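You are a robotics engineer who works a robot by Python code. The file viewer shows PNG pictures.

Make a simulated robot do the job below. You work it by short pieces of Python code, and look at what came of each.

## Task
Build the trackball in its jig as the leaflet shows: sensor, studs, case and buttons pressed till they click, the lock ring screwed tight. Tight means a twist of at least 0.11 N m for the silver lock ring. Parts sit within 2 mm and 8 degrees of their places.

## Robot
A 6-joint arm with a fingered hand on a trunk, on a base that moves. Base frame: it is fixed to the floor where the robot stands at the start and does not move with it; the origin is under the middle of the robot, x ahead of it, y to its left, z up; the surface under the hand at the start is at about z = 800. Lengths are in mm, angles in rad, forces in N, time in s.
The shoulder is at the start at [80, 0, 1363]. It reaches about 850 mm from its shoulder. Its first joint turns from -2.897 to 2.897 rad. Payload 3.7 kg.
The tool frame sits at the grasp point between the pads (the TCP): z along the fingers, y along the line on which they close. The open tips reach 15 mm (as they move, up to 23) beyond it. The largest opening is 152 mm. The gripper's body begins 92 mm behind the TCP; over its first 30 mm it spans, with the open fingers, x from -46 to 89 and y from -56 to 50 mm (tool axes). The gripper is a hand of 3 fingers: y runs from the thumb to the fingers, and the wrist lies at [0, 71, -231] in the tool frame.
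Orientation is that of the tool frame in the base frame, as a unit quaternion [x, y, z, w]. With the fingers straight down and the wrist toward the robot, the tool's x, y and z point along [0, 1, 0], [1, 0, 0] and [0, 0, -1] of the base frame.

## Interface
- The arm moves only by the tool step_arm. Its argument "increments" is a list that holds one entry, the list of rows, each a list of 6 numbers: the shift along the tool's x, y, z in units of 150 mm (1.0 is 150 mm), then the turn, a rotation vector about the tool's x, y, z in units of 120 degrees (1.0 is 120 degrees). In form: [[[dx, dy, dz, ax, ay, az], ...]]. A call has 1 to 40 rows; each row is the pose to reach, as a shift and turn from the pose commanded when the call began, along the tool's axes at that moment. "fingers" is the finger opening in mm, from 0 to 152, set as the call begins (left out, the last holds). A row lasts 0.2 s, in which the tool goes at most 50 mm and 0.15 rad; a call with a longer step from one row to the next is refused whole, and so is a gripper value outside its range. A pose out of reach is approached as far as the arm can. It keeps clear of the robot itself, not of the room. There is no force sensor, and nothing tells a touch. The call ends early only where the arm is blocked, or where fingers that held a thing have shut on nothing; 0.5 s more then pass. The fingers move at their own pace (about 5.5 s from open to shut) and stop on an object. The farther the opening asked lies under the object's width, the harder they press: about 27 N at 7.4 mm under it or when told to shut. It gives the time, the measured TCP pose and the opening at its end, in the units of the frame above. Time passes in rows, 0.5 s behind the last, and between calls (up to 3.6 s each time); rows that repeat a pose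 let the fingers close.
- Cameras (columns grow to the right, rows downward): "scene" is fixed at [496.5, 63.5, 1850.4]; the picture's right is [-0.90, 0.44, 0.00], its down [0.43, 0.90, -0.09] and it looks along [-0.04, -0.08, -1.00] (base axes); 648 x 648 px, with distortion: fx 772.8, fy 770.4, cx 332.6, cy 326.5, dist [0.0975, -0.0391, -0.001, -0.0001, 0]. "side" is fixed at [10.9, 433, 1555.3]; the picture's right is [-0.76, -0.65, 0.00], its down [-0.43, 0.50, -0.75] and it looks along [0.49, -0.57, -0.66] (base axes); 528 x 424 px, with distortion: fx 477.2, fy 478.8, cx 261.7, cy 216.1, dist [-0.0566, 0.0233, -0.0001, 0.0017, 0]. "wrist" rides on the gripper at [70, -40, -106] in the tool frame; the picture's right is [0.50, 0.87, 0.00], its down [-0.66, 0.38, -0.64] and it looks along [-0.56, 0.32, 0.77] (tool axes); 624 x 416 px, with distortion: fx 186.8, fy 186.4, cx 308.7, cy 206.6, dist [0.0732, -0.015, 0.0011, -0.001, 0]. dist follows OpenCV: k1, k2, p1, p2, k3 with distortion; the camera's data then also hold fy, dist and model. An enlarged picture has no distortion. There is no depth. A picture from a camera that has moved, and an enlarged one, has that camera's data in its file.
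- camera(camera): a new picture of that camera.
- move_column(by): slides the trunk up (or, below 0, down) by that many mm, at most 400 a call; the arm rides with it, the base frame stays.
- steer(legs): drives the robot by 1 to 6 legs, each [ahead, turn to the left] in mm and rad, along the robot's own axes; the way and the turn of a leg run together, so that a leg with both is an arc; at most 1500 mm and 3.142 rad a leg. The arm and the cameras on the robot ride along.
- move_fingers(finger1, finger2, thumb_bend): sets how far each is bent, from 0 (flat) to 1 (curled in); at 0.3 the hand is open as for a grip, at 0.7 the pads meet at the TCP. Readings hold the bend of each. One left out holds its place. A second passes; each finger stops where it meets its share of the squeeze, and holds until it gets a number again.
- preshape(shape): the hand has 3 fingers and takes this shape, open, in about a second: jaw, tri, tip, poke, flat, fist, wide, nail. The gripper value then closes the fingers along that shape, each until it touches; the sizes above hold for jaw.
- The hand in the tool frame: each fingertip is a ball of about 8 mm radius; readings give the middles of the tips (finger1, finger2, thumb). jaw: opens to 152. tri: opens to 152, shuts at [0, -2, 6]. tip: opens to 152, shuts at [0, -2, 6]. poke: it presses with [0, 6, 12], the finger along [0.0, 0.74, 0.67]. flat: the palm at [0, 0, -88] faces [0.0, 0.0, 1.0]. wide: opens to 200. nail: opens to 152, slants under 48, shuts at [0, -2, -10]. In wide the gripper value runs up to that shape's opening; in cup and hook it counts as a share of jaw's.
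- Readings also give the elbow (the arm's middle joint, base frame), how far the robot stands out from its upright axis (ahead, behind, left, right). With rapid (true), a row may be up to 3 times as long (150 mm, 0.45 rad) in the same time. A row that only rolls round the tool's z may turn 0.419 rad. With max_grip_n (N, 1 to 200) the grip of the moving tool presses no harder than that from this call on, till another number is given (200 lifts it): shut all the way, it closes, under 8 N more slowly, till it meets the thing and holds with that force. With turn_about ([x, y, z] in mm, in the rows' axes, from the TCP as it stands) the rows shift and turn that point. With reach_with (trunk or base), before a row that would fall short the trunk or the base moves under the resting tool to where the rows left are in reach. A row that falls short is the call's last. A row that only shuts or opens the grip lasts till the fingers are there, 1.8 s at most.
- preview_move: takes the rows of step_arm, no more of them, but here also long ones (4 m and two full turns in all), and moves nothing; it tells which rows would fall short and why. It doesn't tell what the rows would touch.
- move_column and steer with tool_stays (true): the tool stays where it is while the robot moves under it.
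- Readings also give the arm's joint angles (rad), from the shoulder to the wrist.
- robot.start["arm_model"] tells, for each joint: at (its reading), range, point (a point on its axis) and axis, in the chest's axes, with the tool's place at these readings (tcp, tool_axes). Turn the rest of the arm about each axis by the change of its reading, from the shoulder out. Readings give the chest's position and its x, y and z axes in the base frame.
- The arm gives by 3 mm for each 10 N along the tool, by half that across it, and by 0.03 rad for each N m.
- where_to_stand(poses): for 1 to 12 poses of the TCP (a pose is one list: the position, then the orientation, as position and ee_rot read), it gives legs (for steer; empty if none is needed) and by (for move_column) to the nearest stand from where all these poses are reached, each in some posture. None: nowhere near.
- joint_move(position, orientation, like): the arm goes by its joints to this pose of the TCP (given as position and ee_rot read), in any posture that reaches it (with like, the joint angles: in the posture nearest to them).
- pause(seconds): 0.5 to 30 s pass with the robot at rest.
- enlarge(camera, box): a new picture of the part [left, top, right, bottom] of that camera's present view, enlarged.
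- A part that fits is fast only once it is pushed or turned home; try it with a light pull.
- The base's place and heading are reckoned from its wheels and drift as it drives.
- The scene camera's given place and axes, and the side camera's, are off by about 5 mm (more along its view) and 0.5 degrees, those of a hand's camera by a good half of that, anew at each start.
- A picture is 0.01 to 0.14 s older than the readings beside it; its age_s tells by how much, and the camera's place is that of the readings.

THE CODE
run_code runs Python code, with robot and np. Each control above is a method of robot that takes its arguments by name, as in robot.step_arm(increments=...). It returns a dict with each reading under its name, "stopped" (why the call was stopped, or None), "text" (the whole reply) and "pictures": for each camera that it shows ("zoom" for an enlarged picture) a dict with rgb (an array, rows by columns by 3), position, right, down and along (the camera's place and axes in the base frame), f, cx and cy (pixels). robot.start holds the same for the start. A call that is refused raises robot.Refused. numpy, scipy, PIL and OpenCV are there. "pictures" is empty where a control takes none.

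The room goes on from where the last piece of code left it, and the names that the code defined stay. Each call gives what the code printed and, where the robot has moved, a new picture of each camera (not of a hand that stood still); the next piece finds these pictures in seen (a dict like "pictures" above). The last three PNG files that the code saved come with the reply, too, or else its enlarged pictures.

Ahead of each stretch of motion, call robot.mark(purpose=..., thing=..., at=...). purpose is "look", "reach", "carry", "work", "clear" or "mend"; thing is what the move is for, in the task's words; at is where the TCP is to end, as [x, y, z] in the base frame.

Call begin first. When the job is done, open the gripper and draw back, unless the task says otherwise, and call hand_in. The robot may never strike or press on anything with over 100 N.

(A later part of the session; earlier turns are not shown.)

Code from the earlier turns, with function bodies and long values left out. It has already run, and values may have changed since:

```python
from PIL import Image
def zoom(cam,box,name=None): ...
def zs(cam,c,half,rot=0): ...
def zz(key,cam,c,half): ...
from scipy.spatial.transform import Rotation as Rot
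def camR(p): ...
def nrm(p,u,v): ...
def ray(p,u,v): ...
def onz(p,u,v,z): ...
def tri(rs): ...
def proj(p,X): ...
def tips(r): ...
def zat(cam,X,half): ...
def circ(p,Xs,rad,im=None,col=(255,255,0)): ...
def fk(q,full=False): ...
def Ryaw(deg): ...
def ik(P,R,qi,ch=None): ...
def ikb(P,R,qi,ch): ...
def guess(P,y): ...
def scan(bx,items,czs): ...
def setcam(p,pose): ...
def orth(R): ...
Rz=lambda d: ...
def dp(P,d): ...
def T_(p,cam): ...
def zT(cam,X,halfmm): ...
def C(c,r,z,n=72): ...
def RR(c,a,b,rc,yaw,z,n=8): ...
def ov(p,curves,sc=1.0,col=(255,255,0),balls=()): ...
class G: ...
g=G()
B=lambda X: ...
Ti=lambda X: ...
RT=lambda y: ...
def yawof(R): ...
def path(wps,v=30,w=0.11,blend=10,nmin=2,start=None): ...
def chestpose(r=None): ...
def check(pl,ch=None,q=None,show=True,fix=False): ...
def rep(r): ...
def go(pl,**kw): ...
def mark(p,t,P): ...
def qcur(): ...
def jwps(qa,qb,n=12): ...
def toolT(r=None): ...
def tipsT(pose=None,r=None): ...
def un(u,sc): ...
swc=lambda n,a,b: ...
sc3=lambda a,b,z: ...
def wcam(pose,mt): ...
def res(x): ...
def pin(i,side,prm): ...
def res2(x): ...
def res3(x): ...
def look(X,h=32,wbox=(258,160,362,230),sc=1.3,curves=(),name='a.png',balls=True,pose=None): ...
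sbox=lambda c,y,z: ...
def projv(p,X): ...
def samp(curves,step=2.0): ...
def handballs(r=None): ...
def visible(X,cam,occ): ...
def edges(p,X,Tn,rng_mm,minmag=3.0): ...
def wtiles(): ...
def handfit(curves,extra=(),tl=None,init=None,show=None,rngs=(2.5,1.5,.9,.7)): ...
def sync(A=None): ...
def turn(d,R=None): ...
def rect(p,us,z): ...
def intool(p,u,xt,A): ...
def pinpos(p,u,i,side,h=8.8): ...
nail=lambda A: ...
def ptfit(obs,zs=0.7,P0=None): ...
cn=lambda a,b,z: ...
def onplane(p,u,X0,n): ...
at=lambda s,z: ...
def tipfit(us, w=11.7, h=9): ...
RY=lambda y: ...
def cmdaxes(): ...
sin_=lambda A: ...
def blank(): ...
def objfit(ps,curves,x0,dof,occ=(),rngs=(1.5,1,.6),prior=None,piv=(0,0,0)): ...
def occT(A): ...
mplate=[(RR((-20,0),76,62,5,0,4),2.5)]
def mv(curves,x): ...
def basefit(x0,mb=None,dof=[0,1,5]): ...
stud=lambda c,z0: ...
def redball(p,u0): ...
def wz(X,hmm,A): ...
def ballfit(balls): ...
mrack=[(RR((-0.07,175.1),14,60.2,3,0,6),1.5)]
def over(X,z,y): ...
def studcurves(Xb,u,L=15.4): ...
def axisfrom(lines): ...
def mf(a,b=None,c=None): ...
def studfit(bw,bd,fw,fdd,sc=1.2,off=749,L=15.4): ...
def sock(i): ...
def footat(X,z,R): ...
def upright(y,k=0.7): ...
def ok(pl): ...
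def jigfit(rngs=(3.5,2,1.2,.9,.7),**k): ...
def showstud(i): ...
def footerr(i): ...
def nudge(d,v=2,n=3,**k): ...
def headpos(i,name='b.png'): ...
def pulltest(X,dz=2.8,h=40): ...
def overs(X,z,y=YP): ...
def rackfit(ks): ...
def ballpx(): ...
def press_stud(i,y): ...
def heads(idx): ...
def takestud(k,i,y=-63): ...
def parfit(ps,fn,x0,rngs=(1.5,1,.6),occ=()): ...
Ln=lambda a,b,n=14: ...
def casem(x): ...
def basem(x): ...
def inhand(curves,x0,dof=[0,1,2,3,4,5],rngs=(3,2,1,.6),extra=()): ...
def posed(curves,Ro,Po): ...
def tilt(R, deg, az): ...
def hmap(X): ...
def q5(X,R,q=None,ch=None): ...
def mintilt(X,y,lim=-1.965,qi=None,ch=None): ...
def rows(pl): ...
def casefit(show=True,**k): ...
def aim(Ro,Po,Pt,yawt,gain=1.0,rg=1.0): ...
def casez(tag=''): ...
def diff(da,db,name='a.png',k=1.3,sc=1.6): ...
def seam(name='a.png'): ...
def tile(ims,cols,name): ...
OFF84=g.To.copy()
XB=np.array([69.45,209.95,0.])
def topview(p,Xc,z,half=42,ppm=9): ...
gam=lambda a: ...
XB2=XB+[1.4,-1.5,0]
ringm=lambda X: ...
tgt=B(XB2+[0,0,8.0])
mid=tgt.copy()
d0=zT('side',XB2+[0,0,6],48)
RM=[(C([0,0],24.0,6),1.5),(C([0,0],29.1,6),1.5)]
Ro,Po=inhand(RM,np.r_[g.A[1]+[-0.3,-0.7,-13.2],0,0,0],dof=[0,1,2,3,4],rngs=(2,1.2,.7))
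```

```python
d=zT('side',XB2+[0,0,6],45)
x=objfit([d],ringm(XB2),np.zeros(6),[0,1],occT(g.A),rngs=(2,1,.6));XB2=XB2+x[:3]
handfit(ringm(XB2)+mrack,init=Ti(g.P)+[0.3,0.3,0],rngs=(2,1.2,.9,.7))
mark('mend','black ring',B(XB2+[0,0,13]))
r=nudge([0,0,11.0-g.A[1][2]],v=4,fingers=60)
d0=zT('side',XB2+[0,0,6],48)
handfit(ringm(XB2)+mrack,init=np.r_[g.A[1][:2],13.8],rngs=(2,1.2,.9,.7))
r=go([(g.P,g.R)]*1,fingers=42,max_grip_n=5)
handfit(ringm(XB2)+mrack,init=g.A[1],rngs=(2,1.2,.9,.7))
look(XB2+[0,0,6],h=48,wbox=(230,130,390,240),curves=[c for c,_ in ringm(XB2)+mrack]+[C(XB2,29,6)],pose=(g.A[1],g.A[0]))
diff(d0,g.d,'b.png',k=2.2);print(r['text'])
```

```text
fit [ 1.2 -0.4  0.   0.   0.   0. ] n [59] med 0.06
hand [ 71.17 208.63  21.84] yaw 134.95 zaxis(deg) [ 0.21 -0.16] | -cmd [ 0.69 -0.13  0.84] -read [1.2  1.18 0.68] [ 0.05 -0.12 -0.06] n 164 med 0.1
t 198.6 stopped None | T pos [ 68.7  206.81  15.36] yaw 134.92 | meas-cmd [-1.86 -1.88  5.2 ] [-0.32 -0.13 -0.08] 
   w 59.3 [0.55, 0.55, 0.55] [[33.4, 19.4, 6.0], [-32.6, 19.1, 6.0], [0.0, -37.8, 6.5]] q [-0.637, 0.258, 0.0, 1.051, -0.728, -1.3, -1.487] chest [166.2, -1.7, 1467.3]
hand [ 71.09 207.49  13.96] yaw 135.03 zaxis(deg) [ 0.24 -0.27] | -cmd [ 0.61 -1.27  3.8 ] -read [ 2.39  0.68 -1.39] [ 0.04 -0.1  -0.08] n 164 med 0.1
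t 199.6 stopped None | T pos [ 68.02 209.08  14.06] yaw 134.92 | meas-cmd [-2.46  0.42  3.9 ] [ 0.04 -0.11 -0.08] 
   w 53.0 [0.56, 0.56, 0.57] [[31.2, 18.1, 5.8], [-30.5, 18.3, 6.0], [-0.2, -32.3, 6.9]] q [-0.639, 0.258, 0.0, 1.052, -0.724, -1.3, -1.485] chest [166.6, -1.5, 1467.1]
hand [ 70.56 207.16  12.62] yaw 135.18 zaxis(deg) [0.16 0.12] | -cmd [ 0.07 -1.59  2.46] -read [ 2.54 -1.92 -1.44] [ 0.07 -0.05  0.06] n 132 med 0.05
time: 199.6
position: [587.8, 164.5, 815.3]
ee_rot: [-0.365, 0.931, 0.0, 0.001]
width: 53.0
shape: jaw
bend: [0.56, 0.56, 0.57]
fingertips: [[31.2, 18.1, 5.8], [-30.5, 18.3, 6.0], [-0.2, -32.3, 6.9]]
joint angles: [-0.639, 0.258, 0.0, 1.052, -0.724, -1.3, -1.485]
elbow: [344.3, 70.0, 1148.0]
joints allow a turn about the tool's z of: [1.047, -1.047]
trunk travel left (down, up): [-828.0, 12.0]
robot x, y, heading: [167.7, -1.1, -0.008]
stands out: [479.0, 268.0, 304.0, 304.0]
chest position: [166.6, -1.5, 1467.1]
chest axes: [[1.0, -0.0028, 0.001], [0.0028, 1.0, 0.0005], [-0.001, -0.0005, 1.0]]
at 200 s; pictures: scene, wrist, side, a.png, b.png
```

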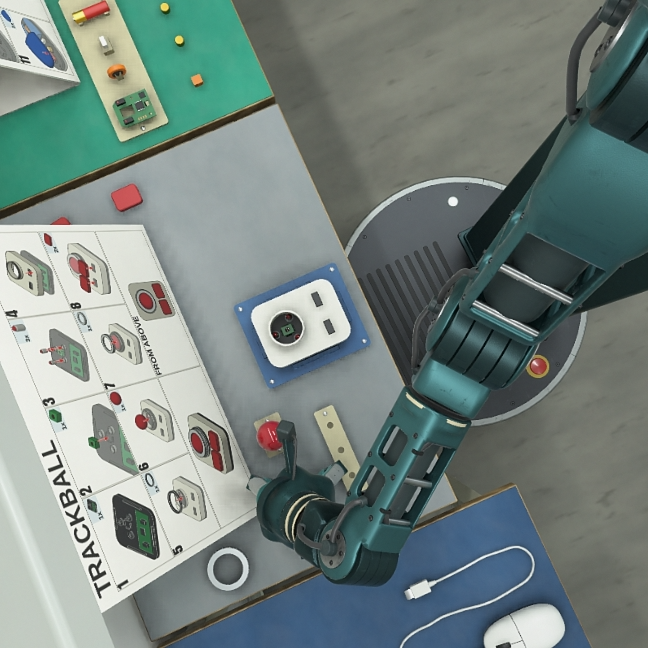

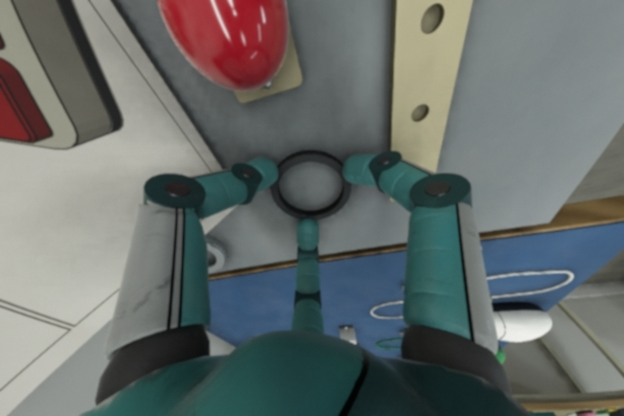

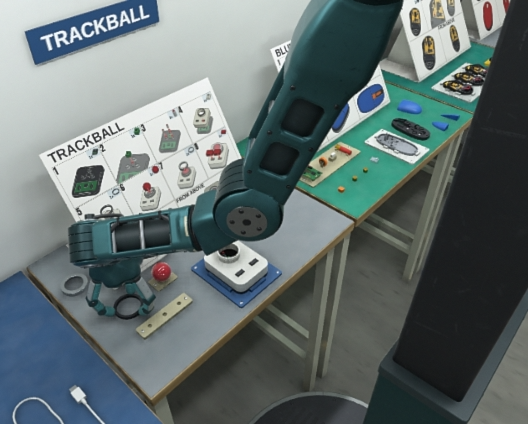

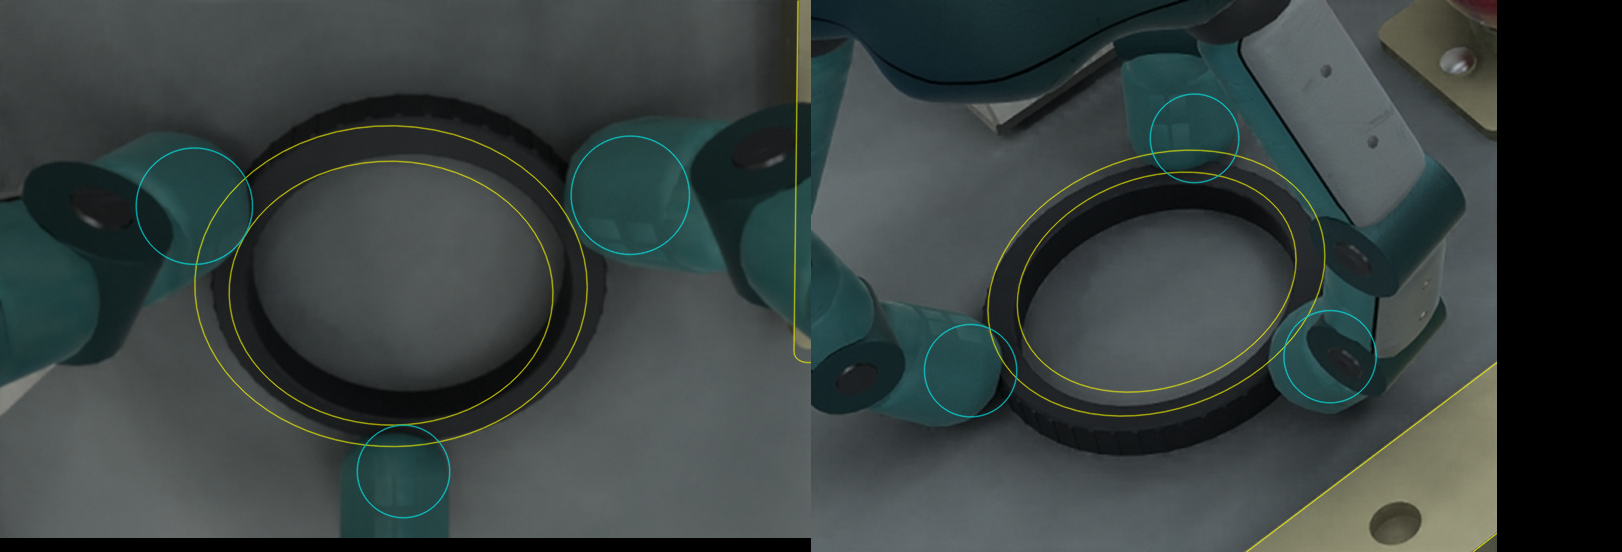

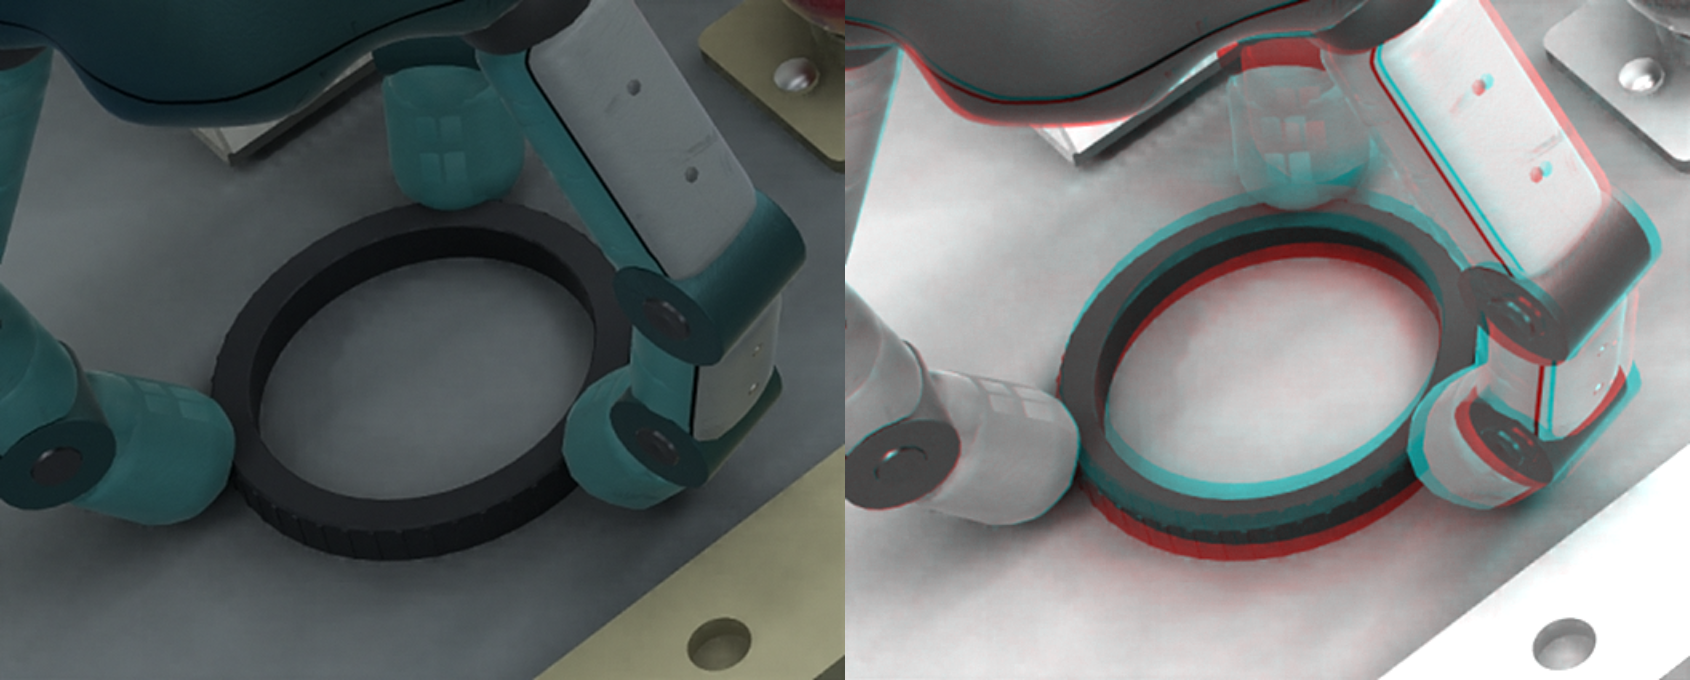

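```python
def ringpose(X0,extra=(),rngs=(3,2,1.2,.7),M=None,z=6,dof=[0,1,2,3,4]):
    M=M or RM
    g.d=zT('side',np.array(X0)+[0,0,z],48)
    Ro,Po=inhand(M,np.r_[X0,0,0,0],dof=dof,rngs=rngs,extra=[g.d]);print('in hand',g.O[1]);return Ro,Po
d0=zT('side',XB2+[0,0,6],48);w0=zoom('wrist',[230,130,390,240])
mark('carry','black ring',OFF84+g.TR@np.array([0,-.5,47.5]))
r=nudge([0,0,6.5],v=1.8)
handfit(mrack,init=Ti(g.P)+[0.5,-0.5,0],rngs=(3,2,1.2,.9,.7))
d1=zT('side',XB2+[0,0,6],48);w1=zoom('wrist',[230,130,390,240])
diff(d0,d1,'a.png',k=2.2);diff(w0,w1,'b.png',k=2.2,sc=1.3)
```

```text
t 201.0 stopped None | T pos [ 71.26 208.    16.26] yaw 134.92 | meas-cmd [ 0.74 -0.78 -0.4 ] [-0.06 -0.15 -0.08] 
   w 50.7 [0.56, 0.56, 0.57] [[31.2, 18.1, 5.8], [-29.5, 17.7, 5.8], [-0.2, -32.3, 6.9]] q [-0.639, 0.25, 0.0, 1.077, -0.724, -1.314, -1.496] chest [168.3, -0.6, 1467.0]
hand [ 70.42 208.    14.96] yaw 135.14 zaxis(deg) [ 0.16 -0.04] | -cmd [-0.06 -0.76 -1.7 ] -read [-0.84 -0.   -1.3 ] [ 0.02 -0.01  0.03] n 92 med 0.02
at 201 s; pictures: scene, wrist, side, a.png, b.png
```

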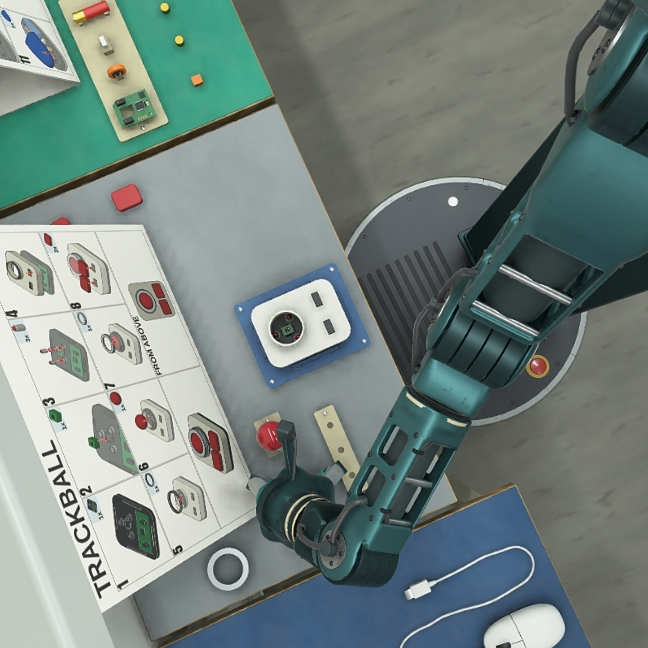

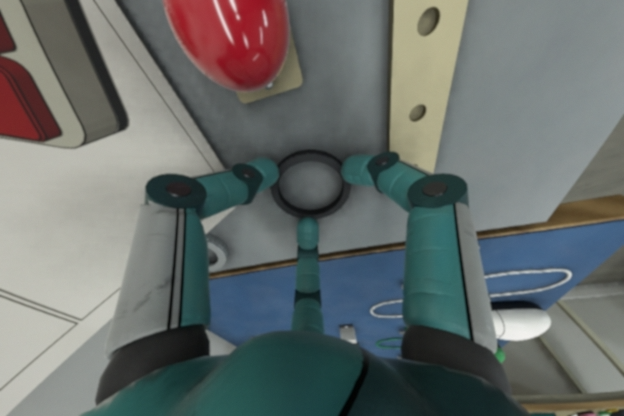

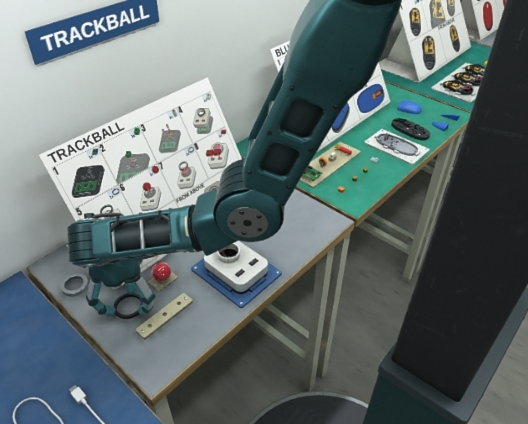

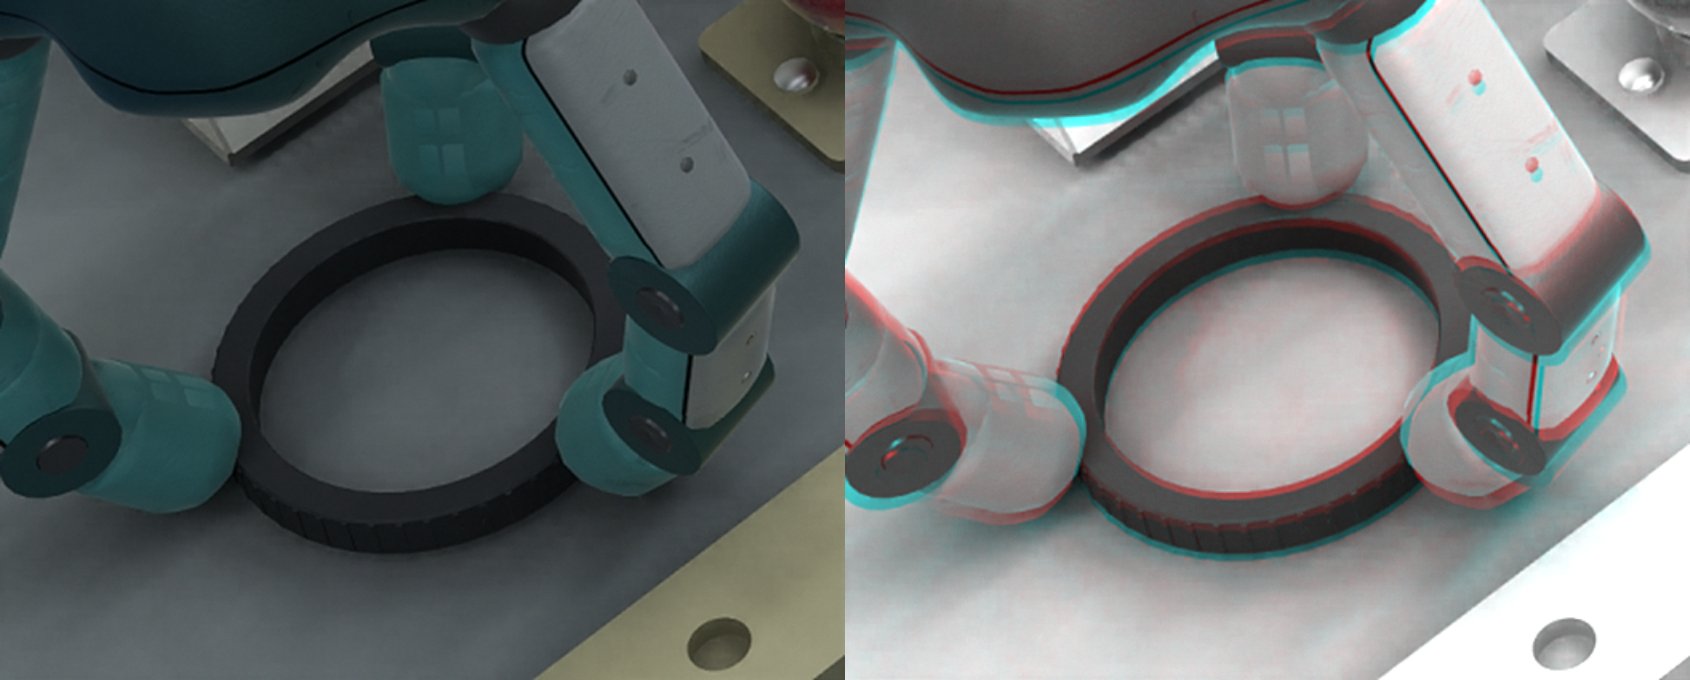

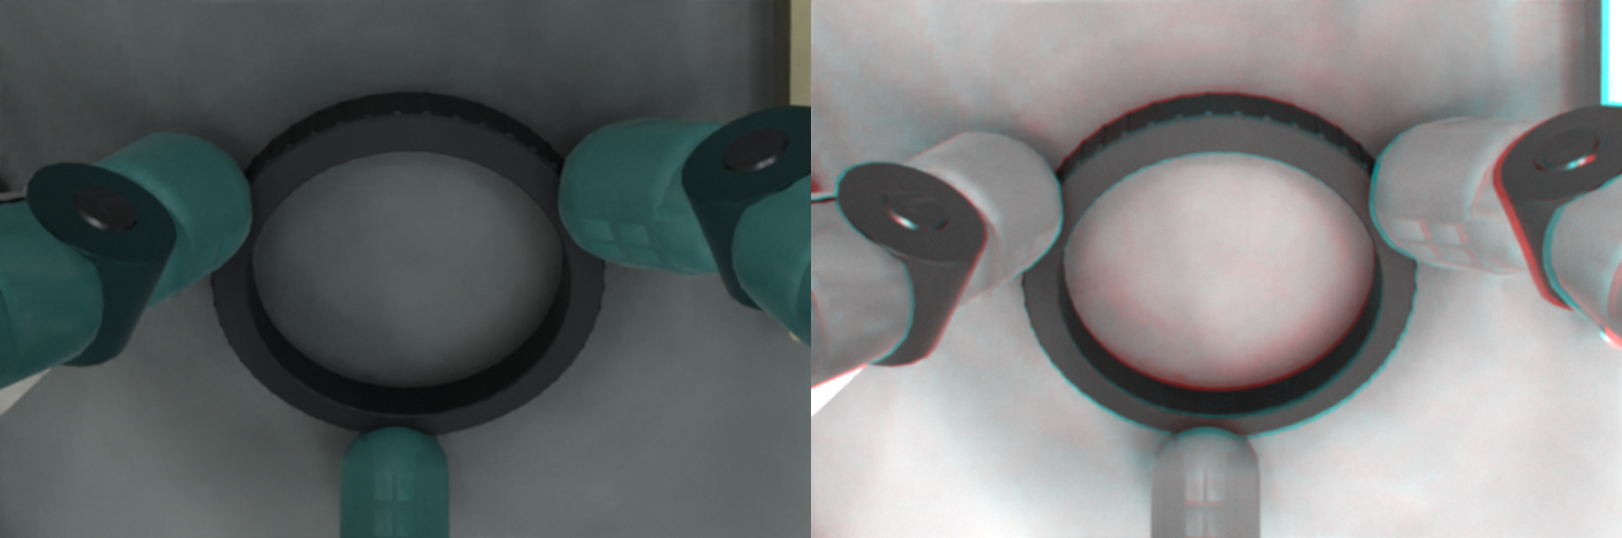

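```python
w0=w1;d0=d1
r=nudge([0,0,10],v=4)
w1=zoom('wrist',[230,130,390,240]);diff(w0,w1,'b.png',k=2.2,sc=1.3)
handfit(mrack,init=Ti(g.P)+[0.,-0.7,-1],rngs=(3,2,1.2,.9,.7))
Ro,Po=ringpose(g.A[1]+[-1,1,-14.3])
look(Po+[0,0,6],h=48,wbox=(230,130,390,240),curves=posed(RM,Ro,Po),pose=(g.A[1],g.A[0]))
```

```text
t 202.1 stopped None | T pos [ 69.58 207.24  27.16] yaw 134.92 | meas-cmd [-0.96 -1.48  0.5 ] [-0.06 -0.15 -0.08] 
   w 50.7 [0.56, 0.56, 0.57] [[31.2, 18.1, 5.8], [-29.5, 17.7, 5.8], [-0.2, -32.3, 6.9]] q [-0.635, 0.234, 0.0, 1.14, -0.716, -1.347, -1.531] chest [168.2, -0.6, 1467.0]
hand [ 70.47 207.24  24.79] yaw 135.14 zaxis(deg) [ 0.17 -0.04] | -cmd [-0.01 -1.52 -1.87] -read [ 0.89  0.   -2.37] [ 0.02 -0.02  0.03] n 100 med 0.02
fit [-0.21 -0.81  0.73 -1.18  0.51  0.  ] n [178, 178, 178, 178, 82] med 0.1
part [ 69.26 207.43  11.22] yaw -0.01 up(deg) [0.51 1.18]
in hand [ 0.74  1.03 13.57]
at 202 s; pictures: scene, wrist, side, b.png, a.png
```

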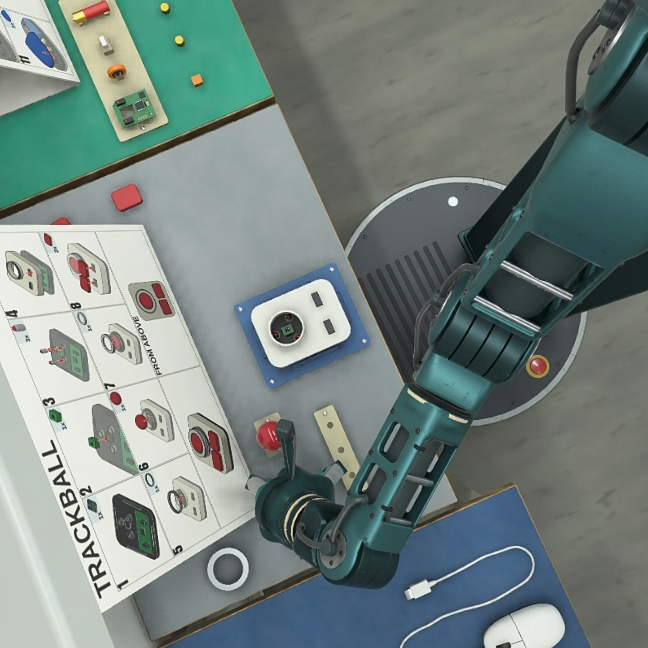

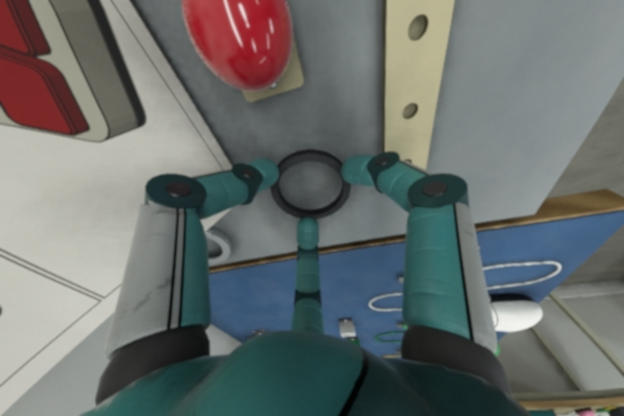

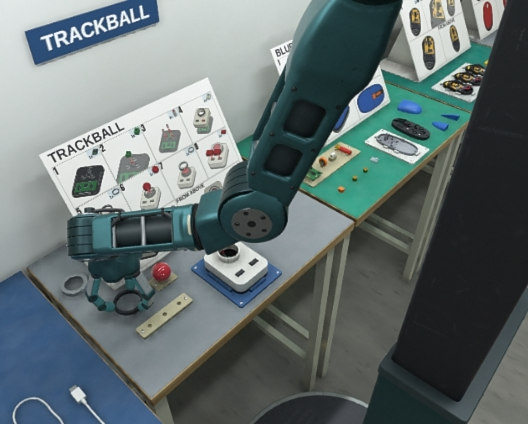

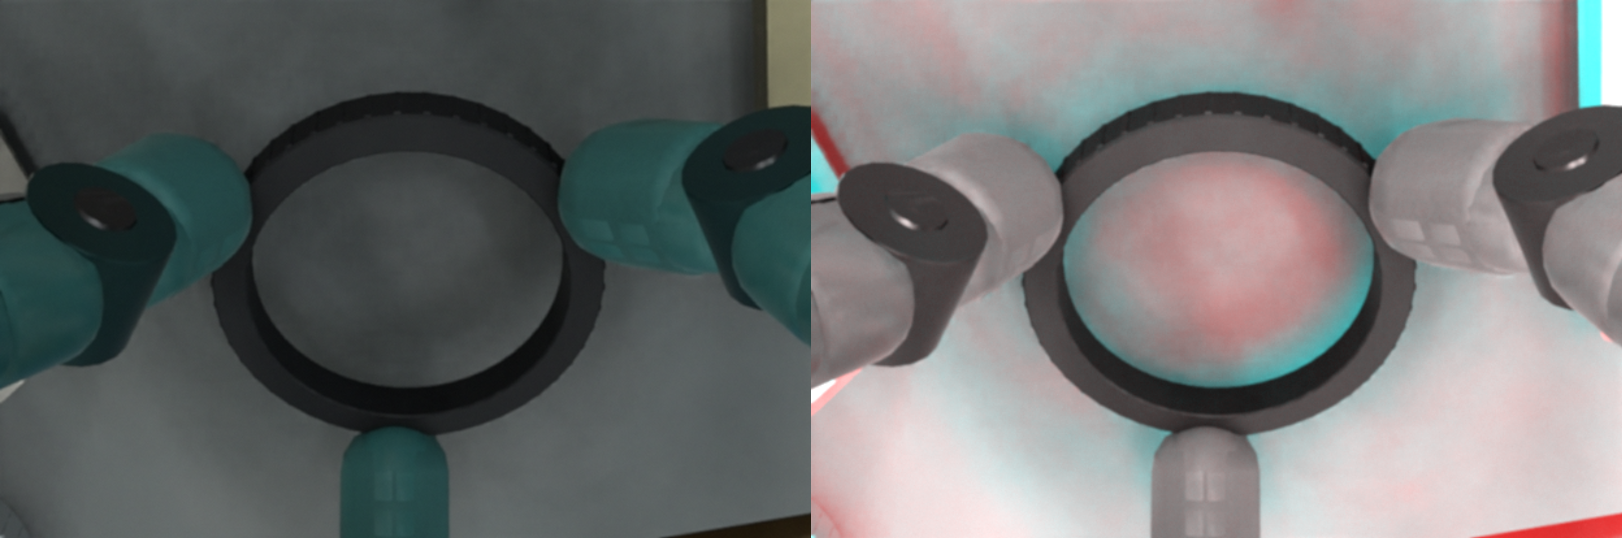

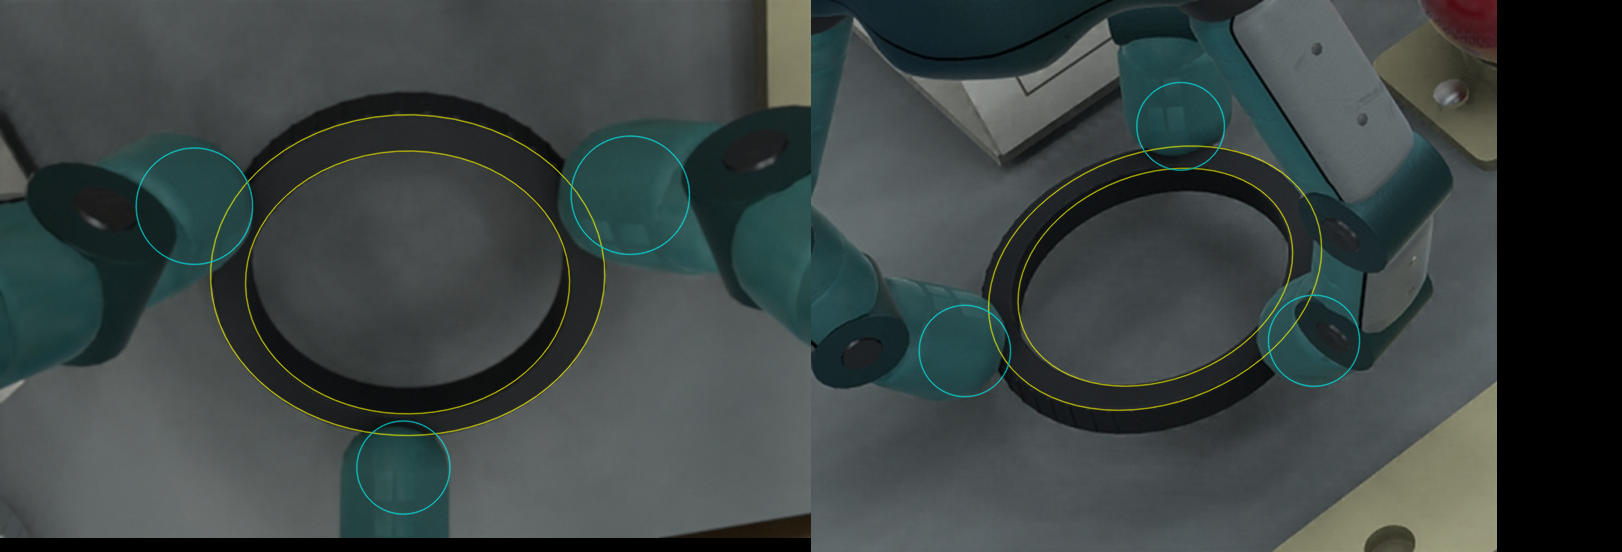

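```python
OFFB=g.To.copy();g.To=OFF84.copy();g.Or=g.O
Pt=np.array([0,-.5,55.5])-Ryaw(84)@g.O[1]
pl=path([(g.P+[0,0,42],RT(130)),(B([35,130,78]),RT(110)),(B([5,20,77]),RT(87)),(B(Pt),RT(84))],v=22,w=.1,blend=10)
r=go(ok(pl))
def sw(z,h=(5,10)):return [(RR((-52,s*20),h[0],h[1],0.01,0,z),1.5) for s in(-1,1)]
mtop=[(RR((-20,0),58,44,16,0,34),3),(C([0,0],21,49),2)]
x=objfit([g.sneck],mtop,np.zeros(6),[0,1,5]);g.cx=x.copy()
d=zT('side',np.array([-52,0,36.]),36)
tile([ov(g.sneck,[c for c,_ in mv(mtop+sw(34)+sw(38),x)],1.2),ov(d,[c for c,_ in mv(mtop+sw(34)+sw(38),x)],1.8)],2,'a.png')
```

```text
t 205.3 stopped None | T pos [ 0.11 -1.33 69.01] yaw 84.19 | meas-cmd [-0.51  0.29 -0.07] [ 0.1  -0.24  0.19] 
   w 50.7 [0.56, 0.56, 0.57] [[31.2, 18.1, 5.8], [-29.5, 17.7, 5.8], [-0.2, -32.3, 6.9]] q [-0.101, -0.072, 0.0, 1.688, -0.688, -1.756, -1.415] chest [168.1, -0.9, 1467.0]
fit [ 0.54 -0.61  0.    0.    0.   -0.08] n [193] med 0.08
at 205 s; pictures: scene, wrist, side, a.png
```

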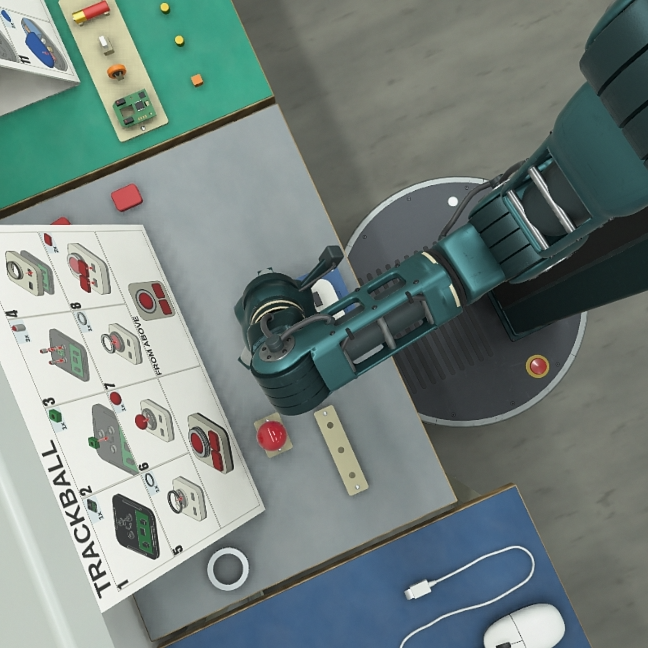

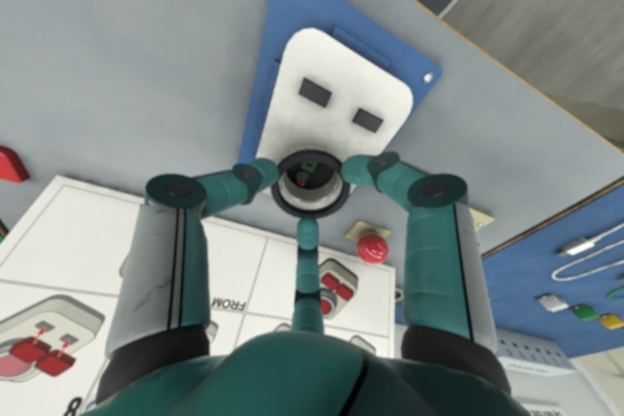

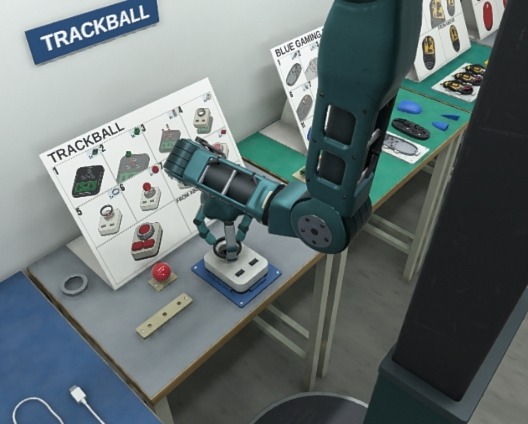

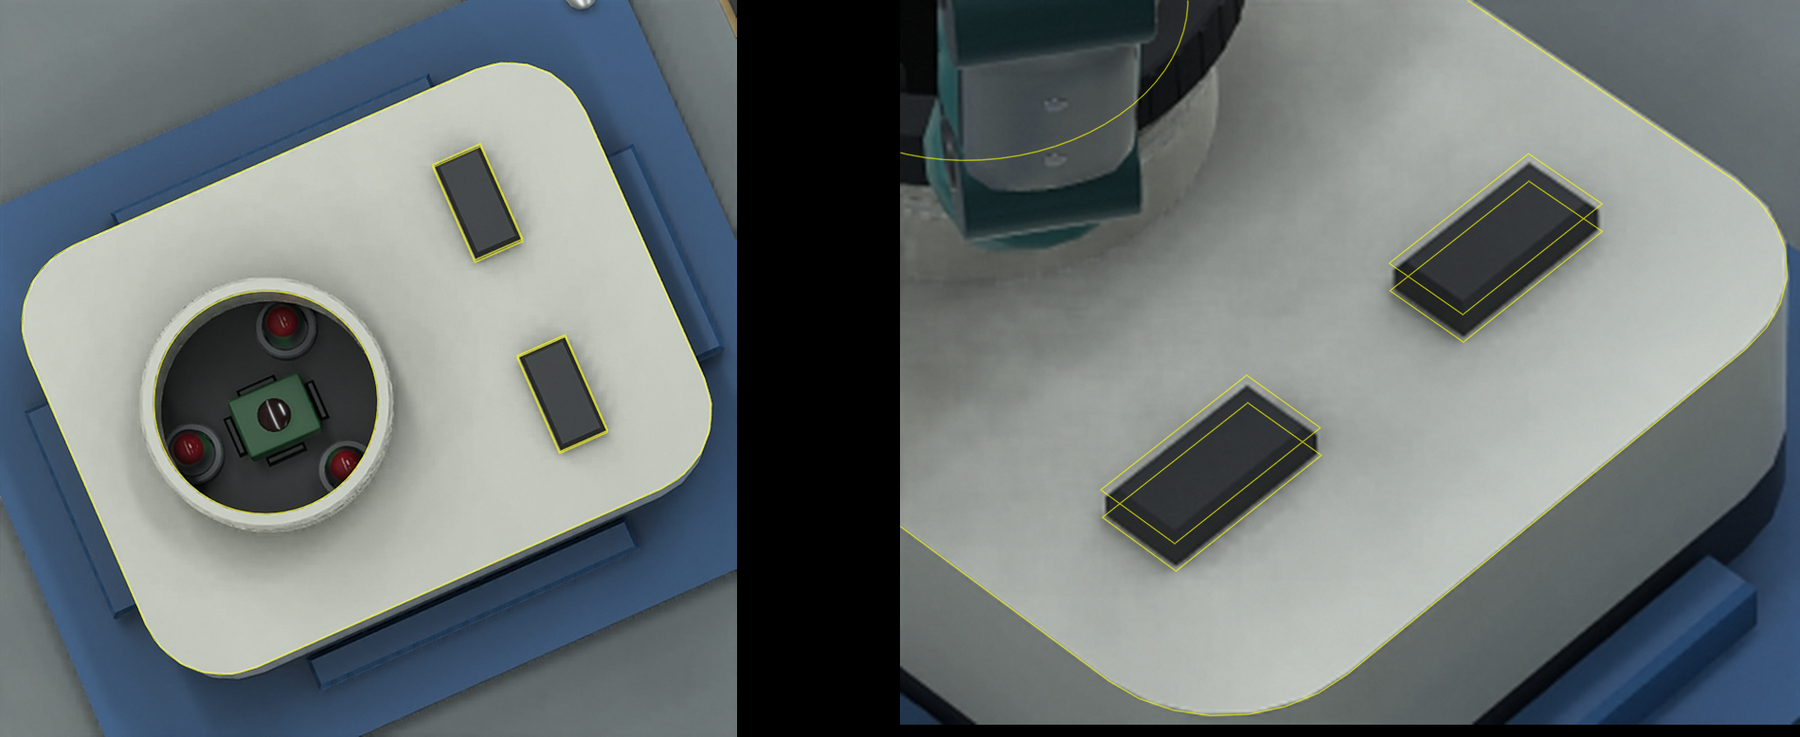

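```python
def topfit(**k): return handfit(mv(mtop[:1],g.cx)+mplate,init=k.pop('init',Ti(g.P)),rngs=k.pop('rngs',(3.5,2,1.2,.9,.7)),**k)
def held(M,z=6,rngs=(1.5,1,.7),dof=[0,1,2,3,4],show=True,extra=()):
    Ro=g.A[0]@g.O[0];Po=g.A[1]+g.A[0]@g.O[1];g.d=zT('side',Po+[0,0,z],45)
    Ro,Po=inhand(M,np.r_[Po,np.degrees(Rot.from_matrix(Ro).as_rotvec())],dof=dof,rngs=rngs,extra=[g.d]);print('in hand',g.O[1])
    if show:look(Po+[0,0,0],h=42,wbox=(230,130,390,240),curves=posed(M,Ro,Po)+list(extra),pose=(g.A[1],g.A[0]),balls=False)
    return Ro,Po
topfit();Ro,Po=held(RM,extra=[C(g.cx,21,49),C(g.cx,23.5,34)])
```

```text
hand [ 2.06 -1.08 69.29] yaw 84.36 zaxis(deg) [0.18 0.16] | -cmd [1.42 0.52 0.22] -read [1.94 0.25 0.28] [ 0.05  0.05 -0.03] n 230 med 0.11
fit [ 0.57  0.32 -0.82 -0.12 -0.87  0.  ] n [174, 172, 174, 174, 111] med 0.11
part [ 2.03  0.38 54.9 ] yaw -50.78 up(deg) [0.26 0.15]
in hand [ 0.21  1.4  14.39]
at 205 s; pictures: a.png
```

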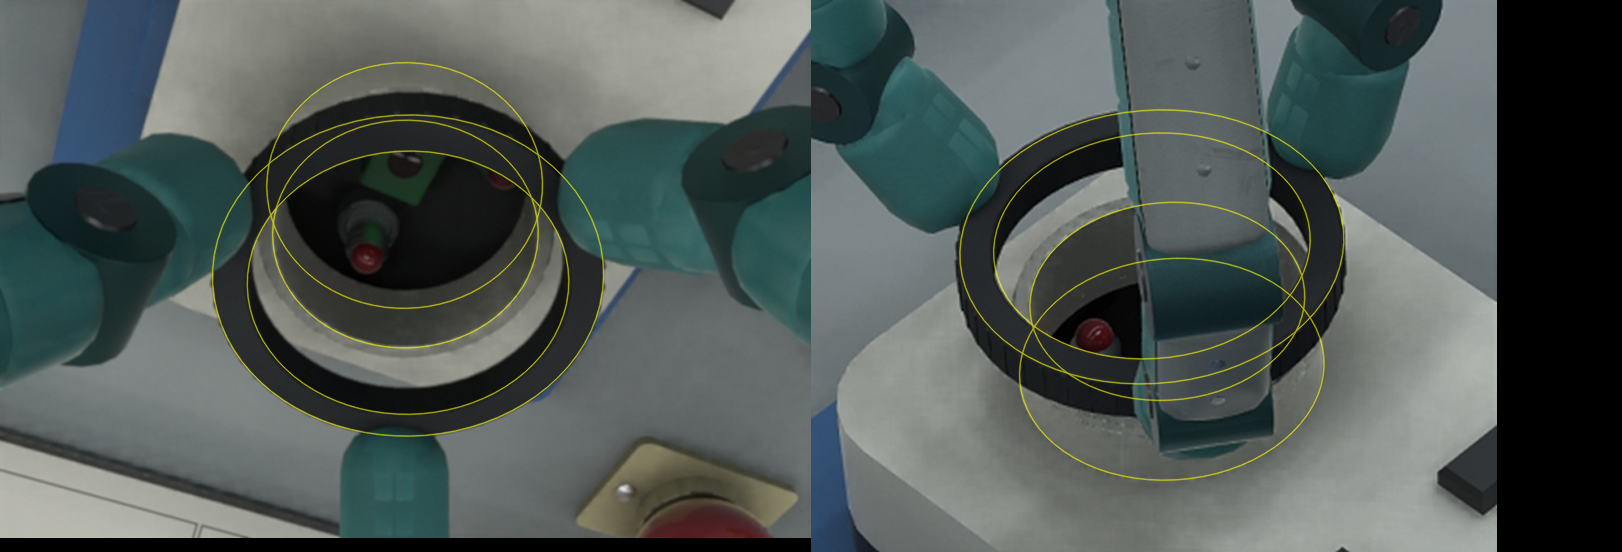

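```python
sync();d=g.cx[:2]-Po[:2]
r=nudge([d[0]*.75,d[1]*.75,50.3-Po[2]],v=2)
topfit();Ro,Po=held(RM,extra=[C(g.cx,21,49)])
```

```text
t 206.6 stopped None | T pos [ 0.66 -1.34 64.12] yaw 84.19 | meas-cmd [-0.26  0.49 -0.57] [-0.02 -0.23  0.19] 
   w 50.8 [0.56, 0.56, 0.57] [[31.2, 18.1, 5.8], [-29.5, 17.7, 5.8], [-0.2, -32.3, 6.9]] q [-0.101, -0.073, 0.0, 1.674, -0.688, -1.744, -1.405] chest [168.3, -0.8, 1467.0]
hand [ 0.63 -1.48 64.75] yaw 84.37 zaxis(deg) [0.15 0.07] | -cmd [-0.31  0.35  0.06] -read [-0.03 -0.14  0.62] [ 0.07  0.08 -0.01] n 232 med 0.11
fit [-0.06 -0.05  0.11 -0.19  0.13  0.  ] n [174, 173, 174, 174, 109] med 0.12
part [ 0.54 -0.1  50.46] yaw -50.77 up(deg) [0.42 0.44]
in hand [ 0.26  1.34 14.29]
at 207 s; pictures: scene, wrist, side, a.png
```

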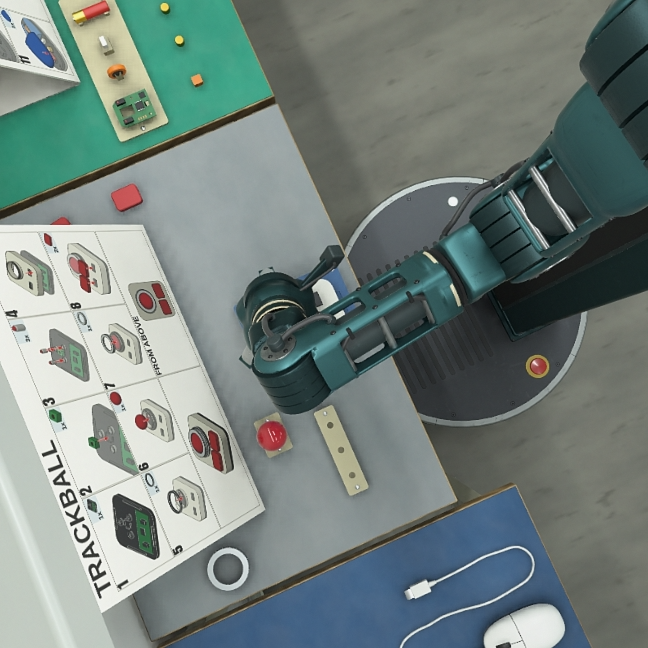

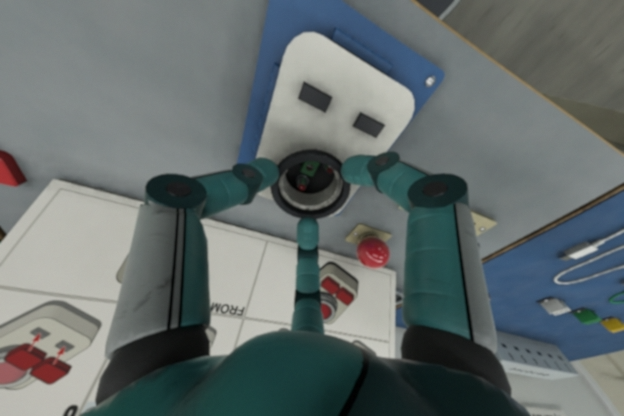

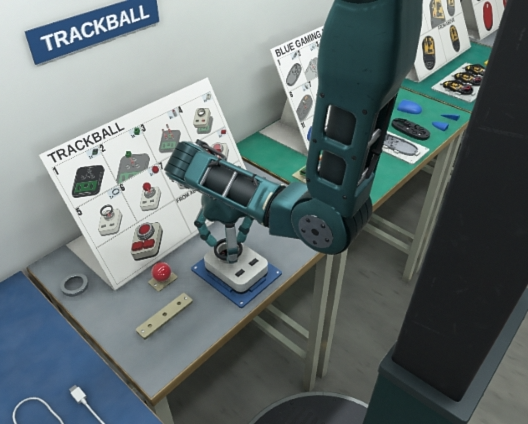

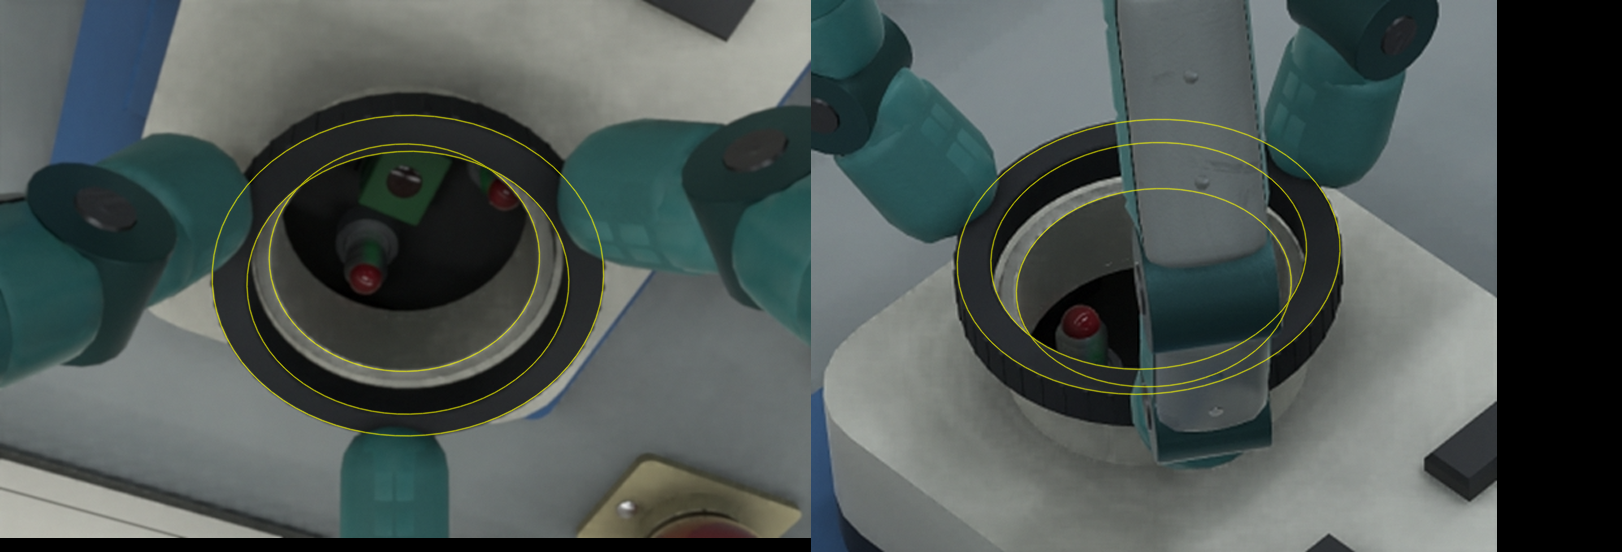

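```python
sync();O0=g.O
r=go(path([(g.P+g.TR@np.array([0,-.35,-1.0]),g.R),(g.P+g.TR@np.array([0,-.4,-5.0]),g.R)],v=1.5,blend=0.3))
topfit();Ro,Po=held(RM,extra=[C(g.cx,21,49)])
if Po[2]<46.5 and np.degrees(np.hypot(*Ro[:2,2]))<1.5:
    sync();d=g.cx[:2]-Po[:2]
    r=nudge([d[0]*.4,d[1]*.4,34.0-Po[2]],v=3)
    topfit();Ro,Po=held(RM,extra=[C(g.cx,21,49)])
```

```text
t 208.5 stopped stopped in row 5: the held thing left the tool; the commanded pose is now the measured one | T pos [-0.62 -1.93 61.48] yaw 84.19 | meas-cmd [-1.25 -0.01  1.73] [-0.01 -0.11  0.19] 
   w 41.1 [0.61, 0.61, 0.6] [[22.9, 12.5, 5.6], [-22.7, 13.0, 5.2], [-0.8, -24.7, 5.2]] q [-0.099, -0.075, 0.0, 1.66, -0.686, -1.731, -1.396] chest [168.3, -1.0, 1467.0]
time: 208.5
position: [509.1, -44.7, 863.1]
ee_rot: [0.069, 0.998, 0.0, 0.001]
width: 41.1
shape: jaw
bend: [0.61, 0.61, 0.6]
fingertips: [[22.9, 12.5, 5.6], [-22.7, 13.0, 5.2], [-0.8, -24.7, 5.2]]
joint angles: [-0.099, -0.075, 0.0, 1.66, -0.686, -1.731, -1.396]
elbow: [257.3, 0.4, 1124.4]
joints allow a turn about the tool's z of: [0.524, -1.396]
trunk travel left (down, up): [-828.0, 12.0]
robot x, y, heading: [167.7, -1.1, -0.008]
stands out: [409.0, 268.0, 304.0, 304.0]
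chest position: [168.3, -1.0, 1467.0]
chest axes: [[1.0, -0.0029, -0.0001], [0.0029, 1.0, 0.0002], [0.0001, -0.0002, 1.0]]
stopped in row 5: the held thing left the tool; the commanded pose is now the measured one
Traceback (most recent call last):
  File "code137", line 2, in <module>
    r=go(path([(g.P+g.TR@np.array([0,-.35,-1.0]),g.R),(g.P+g.TR@np.array([0,-.4,-5.0]),g.R)],v=1.5,blend=0.3))
  File "code14", line 53, in go
    if r['stopped']: print(r['text']); raise RuntimeError('stopped')
                                       ^^^^^^^^^^^^^^^^^^^^^^^^^^^^^
RuntimeError: stopped
at 208 s; pictures: scene, wrist, side
```

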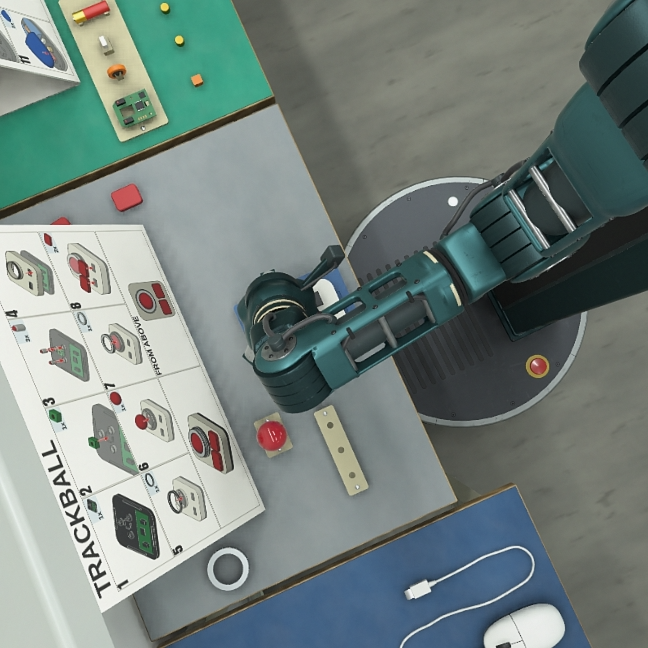

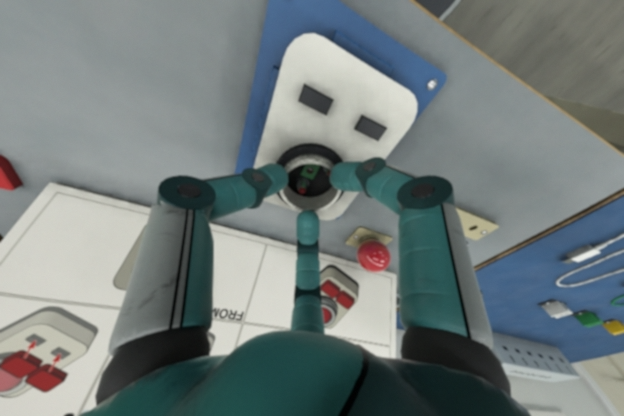

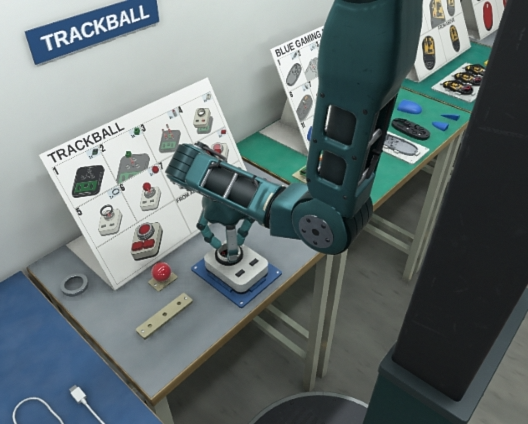

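```python
g.R=cmdaxes();g.P=np.array(g.last['position']);print(yawof(g.R),np.degrees(g.R[:2,2]))
topfit(init=Ti(g.P)+[1,0,0]);sync()
Ro,Po=ringpose(np.array([g.cx[0],g.cx[1],34.]),rngs=(2,1.2,.7))
look(Po+[0,0,8],h=42,wbox=(230,130,390,240),curves=posed(RM,Ro,Po)+[C(g.cx,29.1,34),C(g.cx,21,49)],pose=(g.A[1],g.A[0]),balls=False)
Image.fromarray(gam(g.d['rgb'])).resize((1056,850),Image.BICUBIC).save('b.png')
```

```text
84.1807765862931 [0.19 0.11]
hand [ 0.31 -2.   60.51] yaw 84.35 zaxis(deg) [0.15 0.13] | -cmd [ 0.93 -0.08 -0.97] -read [ 0.93 -0.08 -0.97] [ 0.14 -0.03 -0.04] n 187 med 0.08
fit [-1.36 -0.01  1.17 -0.44  2.94  0.  ] n [93, 80, 90, 86, 123] med 0.33
part [-0.82 -0.62 35.17] yaw -0.01 up(deg) [2.94 0.44]
in hand [ 1.32  1.2  25.34]
at 208 s; pictures: scene, wrist, side, a.png, b.png
```

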